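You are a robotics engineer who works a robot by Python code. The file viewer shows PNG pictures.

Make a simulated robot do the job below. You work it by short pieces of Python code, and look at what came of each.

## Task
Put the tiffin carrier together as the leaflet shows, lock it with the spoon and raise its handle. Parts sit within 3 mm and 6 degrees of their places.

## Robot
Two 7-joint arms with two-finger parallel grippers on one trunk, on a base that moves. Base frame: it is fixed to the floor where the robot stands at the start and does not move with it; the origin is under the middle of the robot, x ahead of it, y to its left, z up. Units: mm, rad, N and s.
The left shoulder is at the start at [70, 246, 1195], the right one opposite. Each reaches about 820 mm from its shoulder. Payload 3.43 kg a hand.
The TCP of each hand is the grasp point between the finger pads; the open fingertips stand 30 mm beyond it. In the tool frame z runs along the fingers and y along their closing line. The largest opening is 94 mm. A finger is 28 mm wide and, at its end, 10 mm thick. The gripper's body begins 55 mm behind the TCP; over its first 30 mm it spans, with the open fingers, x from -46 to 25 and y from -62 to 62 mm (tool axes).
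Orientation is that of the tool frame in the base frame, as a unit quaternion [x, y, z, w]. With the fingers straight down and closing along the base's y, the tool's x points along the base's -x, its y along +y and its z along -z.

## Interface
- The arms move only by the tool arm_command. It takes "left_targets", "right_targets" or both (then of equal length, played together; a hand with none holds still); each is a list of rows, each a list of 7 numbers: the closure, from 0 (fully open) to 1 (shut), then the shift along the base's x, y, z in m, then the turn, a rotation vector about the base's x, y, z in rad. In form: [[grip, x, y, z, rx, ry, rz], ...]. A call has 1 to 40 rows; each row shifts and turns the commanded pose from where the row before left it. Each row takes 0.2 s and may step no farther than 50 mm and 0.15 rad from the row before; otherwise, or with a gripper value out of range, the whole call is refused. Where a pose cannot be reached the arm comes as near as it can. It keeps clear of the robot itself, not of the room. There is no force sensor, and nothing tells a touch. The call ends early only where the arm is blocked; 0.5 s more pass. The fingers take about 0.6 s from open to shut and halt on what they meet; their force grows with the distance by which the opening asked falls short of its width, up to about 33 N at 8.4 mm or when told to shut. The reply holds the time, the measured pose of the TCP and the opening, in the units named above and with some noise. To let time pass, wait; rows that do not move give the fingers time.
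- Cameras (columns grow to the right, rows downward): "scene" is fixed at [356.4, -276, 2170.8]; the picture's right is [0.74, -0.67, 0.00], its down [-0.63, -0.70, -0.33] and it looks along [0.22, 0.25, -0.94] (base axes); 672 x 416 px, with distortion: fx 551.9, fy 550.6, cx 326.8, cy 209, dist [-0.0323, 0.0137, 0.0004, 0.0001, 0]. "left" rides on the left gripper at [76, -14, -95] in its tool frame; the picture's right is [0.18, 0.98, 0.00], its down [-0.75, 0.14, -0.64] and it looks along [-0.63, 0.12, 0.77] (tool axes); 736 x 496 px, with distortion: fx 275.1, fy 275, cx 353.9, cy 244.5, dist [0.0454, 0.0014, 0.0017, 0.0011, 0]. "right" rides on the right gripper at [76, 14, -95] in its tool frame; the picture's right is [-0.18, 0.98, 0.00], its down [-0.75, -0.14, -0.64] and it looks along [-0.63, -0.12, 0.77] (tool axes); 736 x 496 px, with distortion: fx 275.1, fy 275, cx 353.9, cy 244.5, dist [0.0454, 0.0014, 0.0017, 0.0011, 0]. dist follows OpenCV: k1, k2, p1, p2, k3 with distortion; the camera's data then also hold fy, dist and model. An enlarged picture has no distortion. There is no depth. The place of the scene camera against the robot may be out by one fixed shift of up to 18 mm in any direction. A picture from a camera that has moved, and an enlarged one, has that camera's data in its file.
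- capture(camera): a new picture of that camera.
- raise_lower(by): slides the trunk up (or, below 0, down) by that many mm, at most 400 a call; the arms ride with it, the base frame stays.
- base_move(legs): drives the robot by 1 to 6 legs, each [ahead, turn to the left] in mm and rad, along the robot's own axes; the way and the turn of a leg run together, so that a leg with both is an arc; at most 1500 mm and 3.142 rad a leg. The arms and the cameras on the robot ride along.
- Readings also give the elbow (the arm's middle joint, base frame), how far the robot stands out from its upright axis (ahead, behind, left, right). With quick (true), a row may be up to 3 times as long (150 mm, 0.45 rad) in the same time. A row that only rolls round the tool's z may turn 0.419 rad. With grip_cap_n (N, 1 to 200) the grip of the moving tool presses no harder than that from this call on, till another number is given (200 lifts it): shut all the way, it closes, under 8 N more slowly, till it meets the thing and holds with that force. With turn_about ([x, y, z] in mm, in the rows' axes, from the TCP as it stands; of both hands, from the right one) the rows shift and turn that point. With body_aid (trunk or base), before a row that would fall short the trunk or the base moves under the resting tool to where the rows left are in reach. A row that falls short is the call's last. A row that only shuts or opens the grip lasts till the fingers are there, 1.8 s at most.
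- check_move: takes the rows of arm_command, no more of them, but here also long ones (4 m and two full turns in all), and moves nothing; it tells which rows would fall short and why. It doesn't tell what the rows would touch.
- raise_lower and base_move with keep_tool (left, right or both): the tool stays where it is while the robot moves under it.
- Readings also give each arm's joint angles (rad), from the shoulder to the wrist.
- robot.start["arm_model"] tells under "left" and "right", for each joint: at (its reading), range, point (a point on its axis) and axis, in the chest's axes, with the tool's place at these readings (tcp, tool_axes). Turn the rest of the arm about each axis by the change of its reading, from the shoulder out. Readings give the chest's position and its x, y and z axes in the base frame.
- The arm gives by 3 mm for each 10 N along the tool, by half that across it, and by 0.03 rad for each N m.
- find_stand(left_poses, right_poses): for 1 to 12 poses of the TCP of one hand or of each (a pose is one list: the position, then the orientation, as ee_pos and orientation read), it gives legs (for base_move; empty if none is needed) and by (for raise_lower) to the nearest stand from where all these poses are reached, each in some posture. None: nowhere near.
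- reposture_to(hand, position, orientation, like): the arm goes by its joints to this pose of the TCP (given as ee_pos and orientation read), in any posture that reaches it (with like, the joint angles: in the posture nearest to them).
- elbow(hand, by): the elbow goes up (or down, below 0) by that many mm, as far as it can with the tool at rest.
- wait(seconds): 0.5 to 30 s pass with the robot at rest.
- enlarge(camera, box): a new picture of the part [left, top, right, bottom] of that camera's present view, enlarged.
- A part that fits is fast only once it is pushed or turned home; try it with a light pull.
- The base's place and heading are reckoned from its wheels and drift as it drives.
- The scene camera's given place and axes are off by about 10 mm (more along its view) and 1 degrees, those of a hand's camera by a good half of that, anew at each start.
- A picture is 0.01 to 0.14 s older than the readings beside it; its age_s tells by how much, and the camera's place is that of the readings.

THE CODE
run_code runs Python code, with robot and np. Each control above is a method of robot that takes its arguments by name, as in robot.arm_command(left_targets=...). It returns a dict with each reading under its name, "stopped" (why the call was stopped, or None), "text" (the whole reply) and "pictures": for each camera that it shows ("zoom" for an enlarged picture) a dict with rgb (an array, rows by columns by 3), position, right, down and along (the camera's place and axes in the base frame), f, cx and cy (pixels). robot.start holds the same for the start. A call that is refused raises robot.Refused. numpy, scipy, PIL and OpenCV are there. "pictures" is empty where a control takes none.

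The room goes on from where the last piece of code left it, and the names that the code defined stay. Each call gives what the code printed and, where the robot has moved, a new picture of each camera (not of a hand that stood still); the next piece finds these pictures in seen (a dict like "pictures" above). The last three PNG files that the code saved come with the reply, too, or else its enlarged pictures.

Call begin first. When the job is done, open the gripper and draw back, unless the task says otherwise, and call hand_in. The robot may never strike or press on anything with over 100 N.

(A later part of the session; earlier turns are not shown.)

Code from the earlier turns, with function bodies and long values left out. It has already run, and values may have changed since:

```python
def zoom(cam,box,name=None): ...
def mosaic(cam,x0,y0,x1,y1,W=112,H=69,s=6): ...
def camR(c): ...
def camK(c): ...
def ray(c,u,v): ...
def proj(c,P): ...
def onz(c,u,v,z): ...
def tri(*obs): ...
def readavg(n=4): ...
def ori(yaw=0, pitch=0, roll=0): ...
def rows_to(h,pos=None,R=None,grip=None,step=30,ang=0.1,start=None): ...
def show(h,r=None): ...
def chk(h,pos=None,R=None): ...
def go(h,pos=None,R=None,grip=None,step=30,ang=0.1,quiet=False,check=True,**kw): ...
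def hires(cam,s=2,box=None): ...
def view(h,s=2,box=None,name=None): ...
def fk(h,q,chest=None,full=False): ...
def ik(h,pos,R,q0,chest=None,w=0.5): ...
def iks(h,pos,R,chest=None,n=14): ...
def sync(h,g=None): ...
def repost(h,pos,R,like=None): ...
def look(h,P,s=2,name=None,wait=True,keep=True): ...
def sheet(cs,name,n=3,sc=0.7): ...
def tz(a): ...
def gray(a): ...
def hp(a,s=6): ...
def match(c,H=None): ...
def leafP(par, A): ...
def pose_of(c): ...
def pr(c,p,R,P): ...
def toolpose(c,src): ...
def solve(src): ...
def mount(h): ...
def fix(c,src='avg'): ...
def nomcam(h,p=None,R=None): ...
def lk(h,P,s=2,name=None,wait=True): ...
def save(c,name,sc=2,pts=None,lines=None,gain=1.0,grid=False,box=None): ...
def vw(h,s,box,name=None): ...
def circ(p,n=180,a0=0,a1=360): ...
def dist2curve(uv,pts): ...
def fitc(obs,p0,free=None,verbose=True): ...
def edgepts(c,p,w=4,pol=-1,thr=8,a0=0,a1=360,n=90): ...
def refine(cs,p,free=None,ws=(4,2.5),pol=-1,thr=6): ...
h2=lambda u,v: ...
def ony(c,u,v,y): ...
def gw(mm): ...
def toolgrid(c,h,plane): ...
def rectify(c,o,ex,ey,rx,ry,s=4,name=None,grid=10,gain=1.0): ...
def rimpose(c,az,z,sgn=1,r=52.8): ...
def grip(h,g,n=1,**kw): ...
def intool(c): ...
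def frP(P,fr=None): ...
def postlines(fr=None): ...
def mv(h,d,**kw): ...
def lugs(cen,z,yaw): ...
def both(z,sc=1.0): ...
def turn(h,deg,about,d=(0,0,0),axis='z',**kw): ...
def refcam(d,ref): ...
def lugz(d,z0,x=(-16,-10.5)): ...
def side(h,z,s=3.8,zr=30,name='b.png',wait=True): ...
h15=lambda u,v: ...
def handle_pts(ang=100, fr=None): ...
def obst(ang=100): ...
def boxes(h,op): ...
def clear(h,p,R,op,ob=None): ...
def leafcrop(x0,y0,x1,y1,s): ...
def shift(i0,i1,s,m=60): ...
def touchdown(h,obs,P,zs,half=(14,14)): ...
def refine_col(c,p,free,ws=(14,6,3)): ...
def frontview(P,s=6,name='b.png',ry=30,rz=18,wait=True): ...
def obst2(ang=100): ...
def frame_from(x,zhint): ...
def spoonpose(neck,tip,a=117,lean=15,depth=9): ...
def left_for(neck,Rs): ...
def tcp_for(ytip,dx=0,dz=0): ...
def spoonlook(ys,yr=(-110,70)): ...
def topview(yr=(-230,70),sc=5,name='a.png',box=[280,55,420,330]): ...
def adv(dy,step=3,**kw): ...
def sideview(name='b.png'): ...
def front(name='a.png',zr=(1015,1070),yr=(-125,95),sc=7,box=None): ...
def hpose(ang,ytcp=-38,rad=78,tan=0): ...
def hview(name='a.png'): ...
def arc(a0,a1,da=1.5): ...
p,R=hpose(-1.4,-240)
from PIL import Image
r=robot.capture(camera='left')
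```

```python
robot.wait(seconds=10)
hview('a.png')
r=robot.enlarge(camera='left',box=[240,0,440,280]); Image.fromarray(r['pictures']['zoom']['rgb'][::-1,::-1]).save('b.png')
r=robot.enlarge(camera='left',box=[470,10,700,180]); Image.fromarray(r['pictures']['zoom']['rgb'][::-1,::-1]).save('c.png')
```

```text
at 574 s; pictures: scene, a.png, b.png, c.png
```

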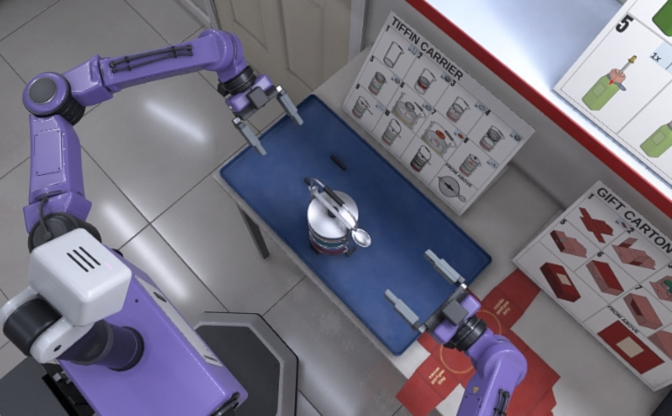

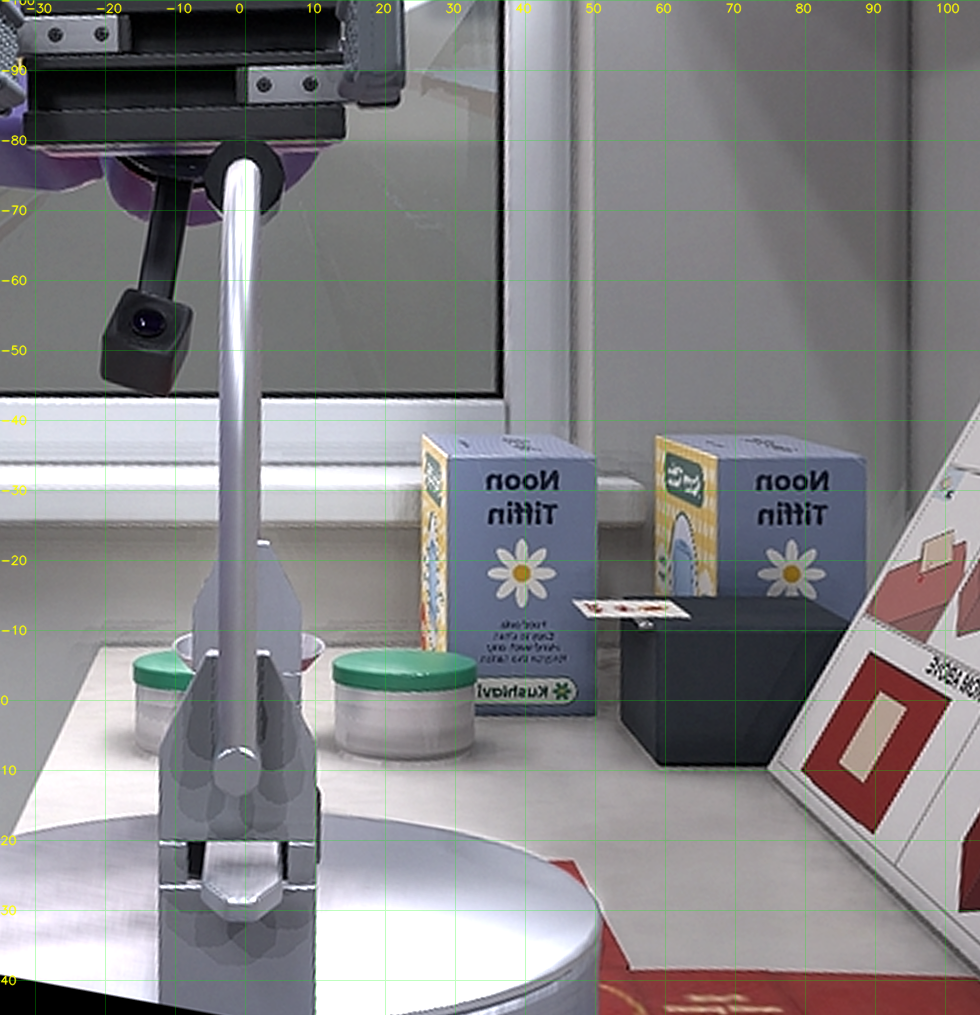

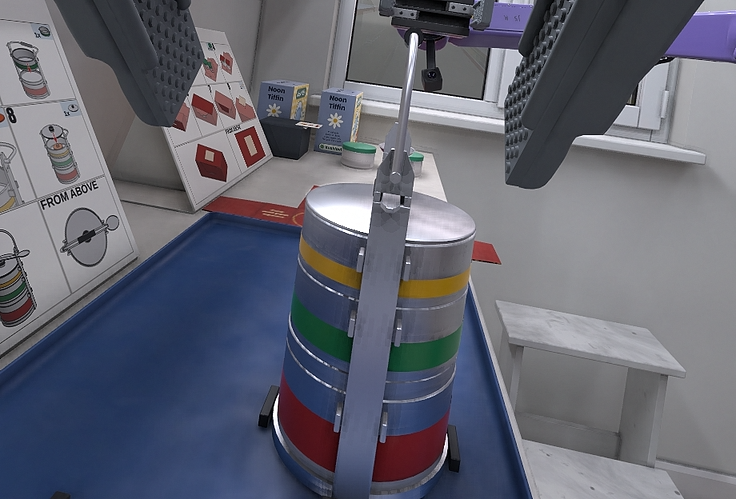

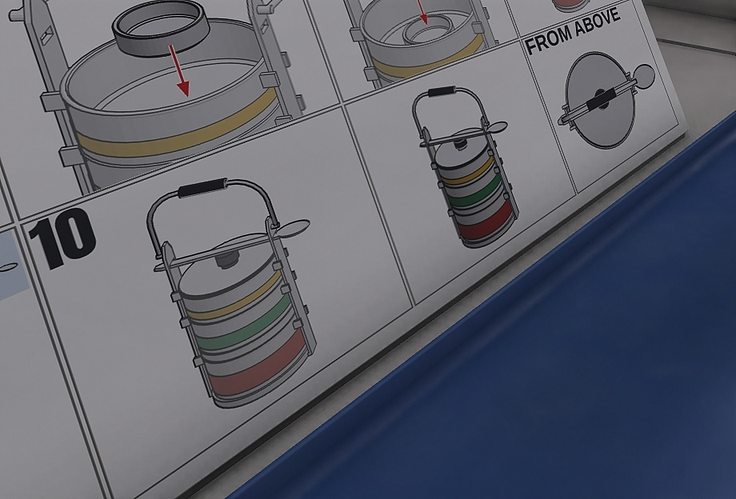

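```python
go('left',[630,290,1170],ori(-90,50),grip=0,step=15)
robot.wait(seconds=2)
r=robot.enlarge(camera='scene',box=[290,160,390,265]); Image.fromarray(r['pictures']['zoom']['rgb']).save('a.png')
```

```text
left pos [ 630.9  291.9 1168.7] err [ 0.9  1.9 -1.3] rot err deg [-0.01 -0.23  0.28] open 93.4 stopped None
at 578 s; pictures: scene, left, a.png
```

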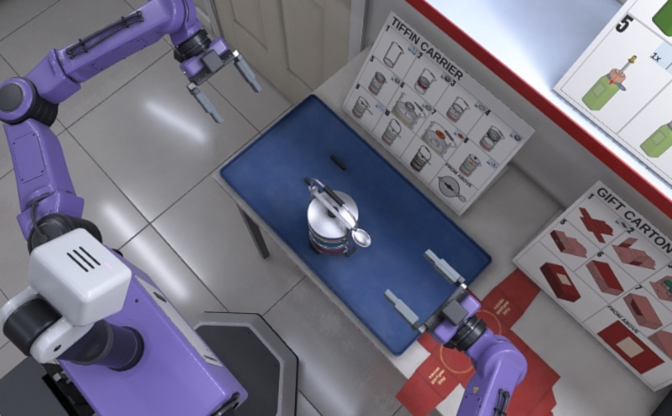

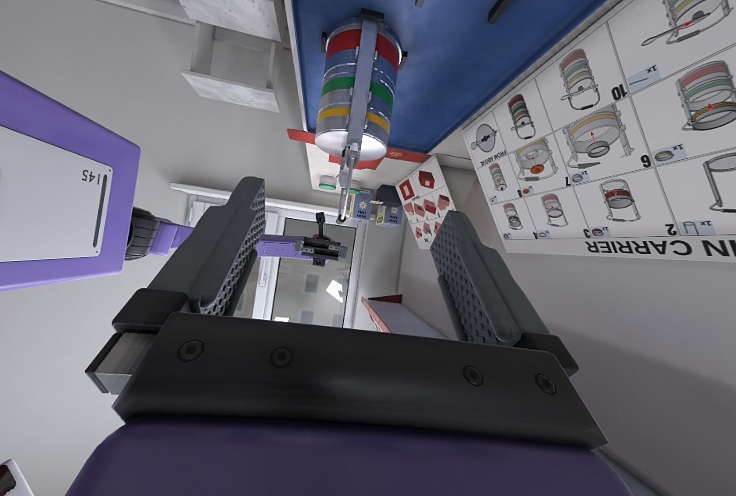

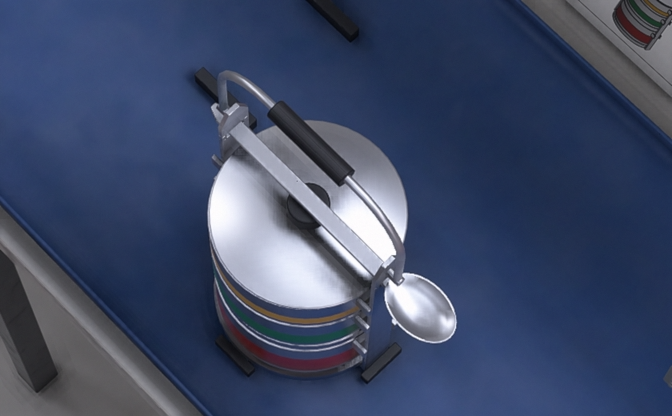

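Request:
hand_in()

```text
Handed in.
```

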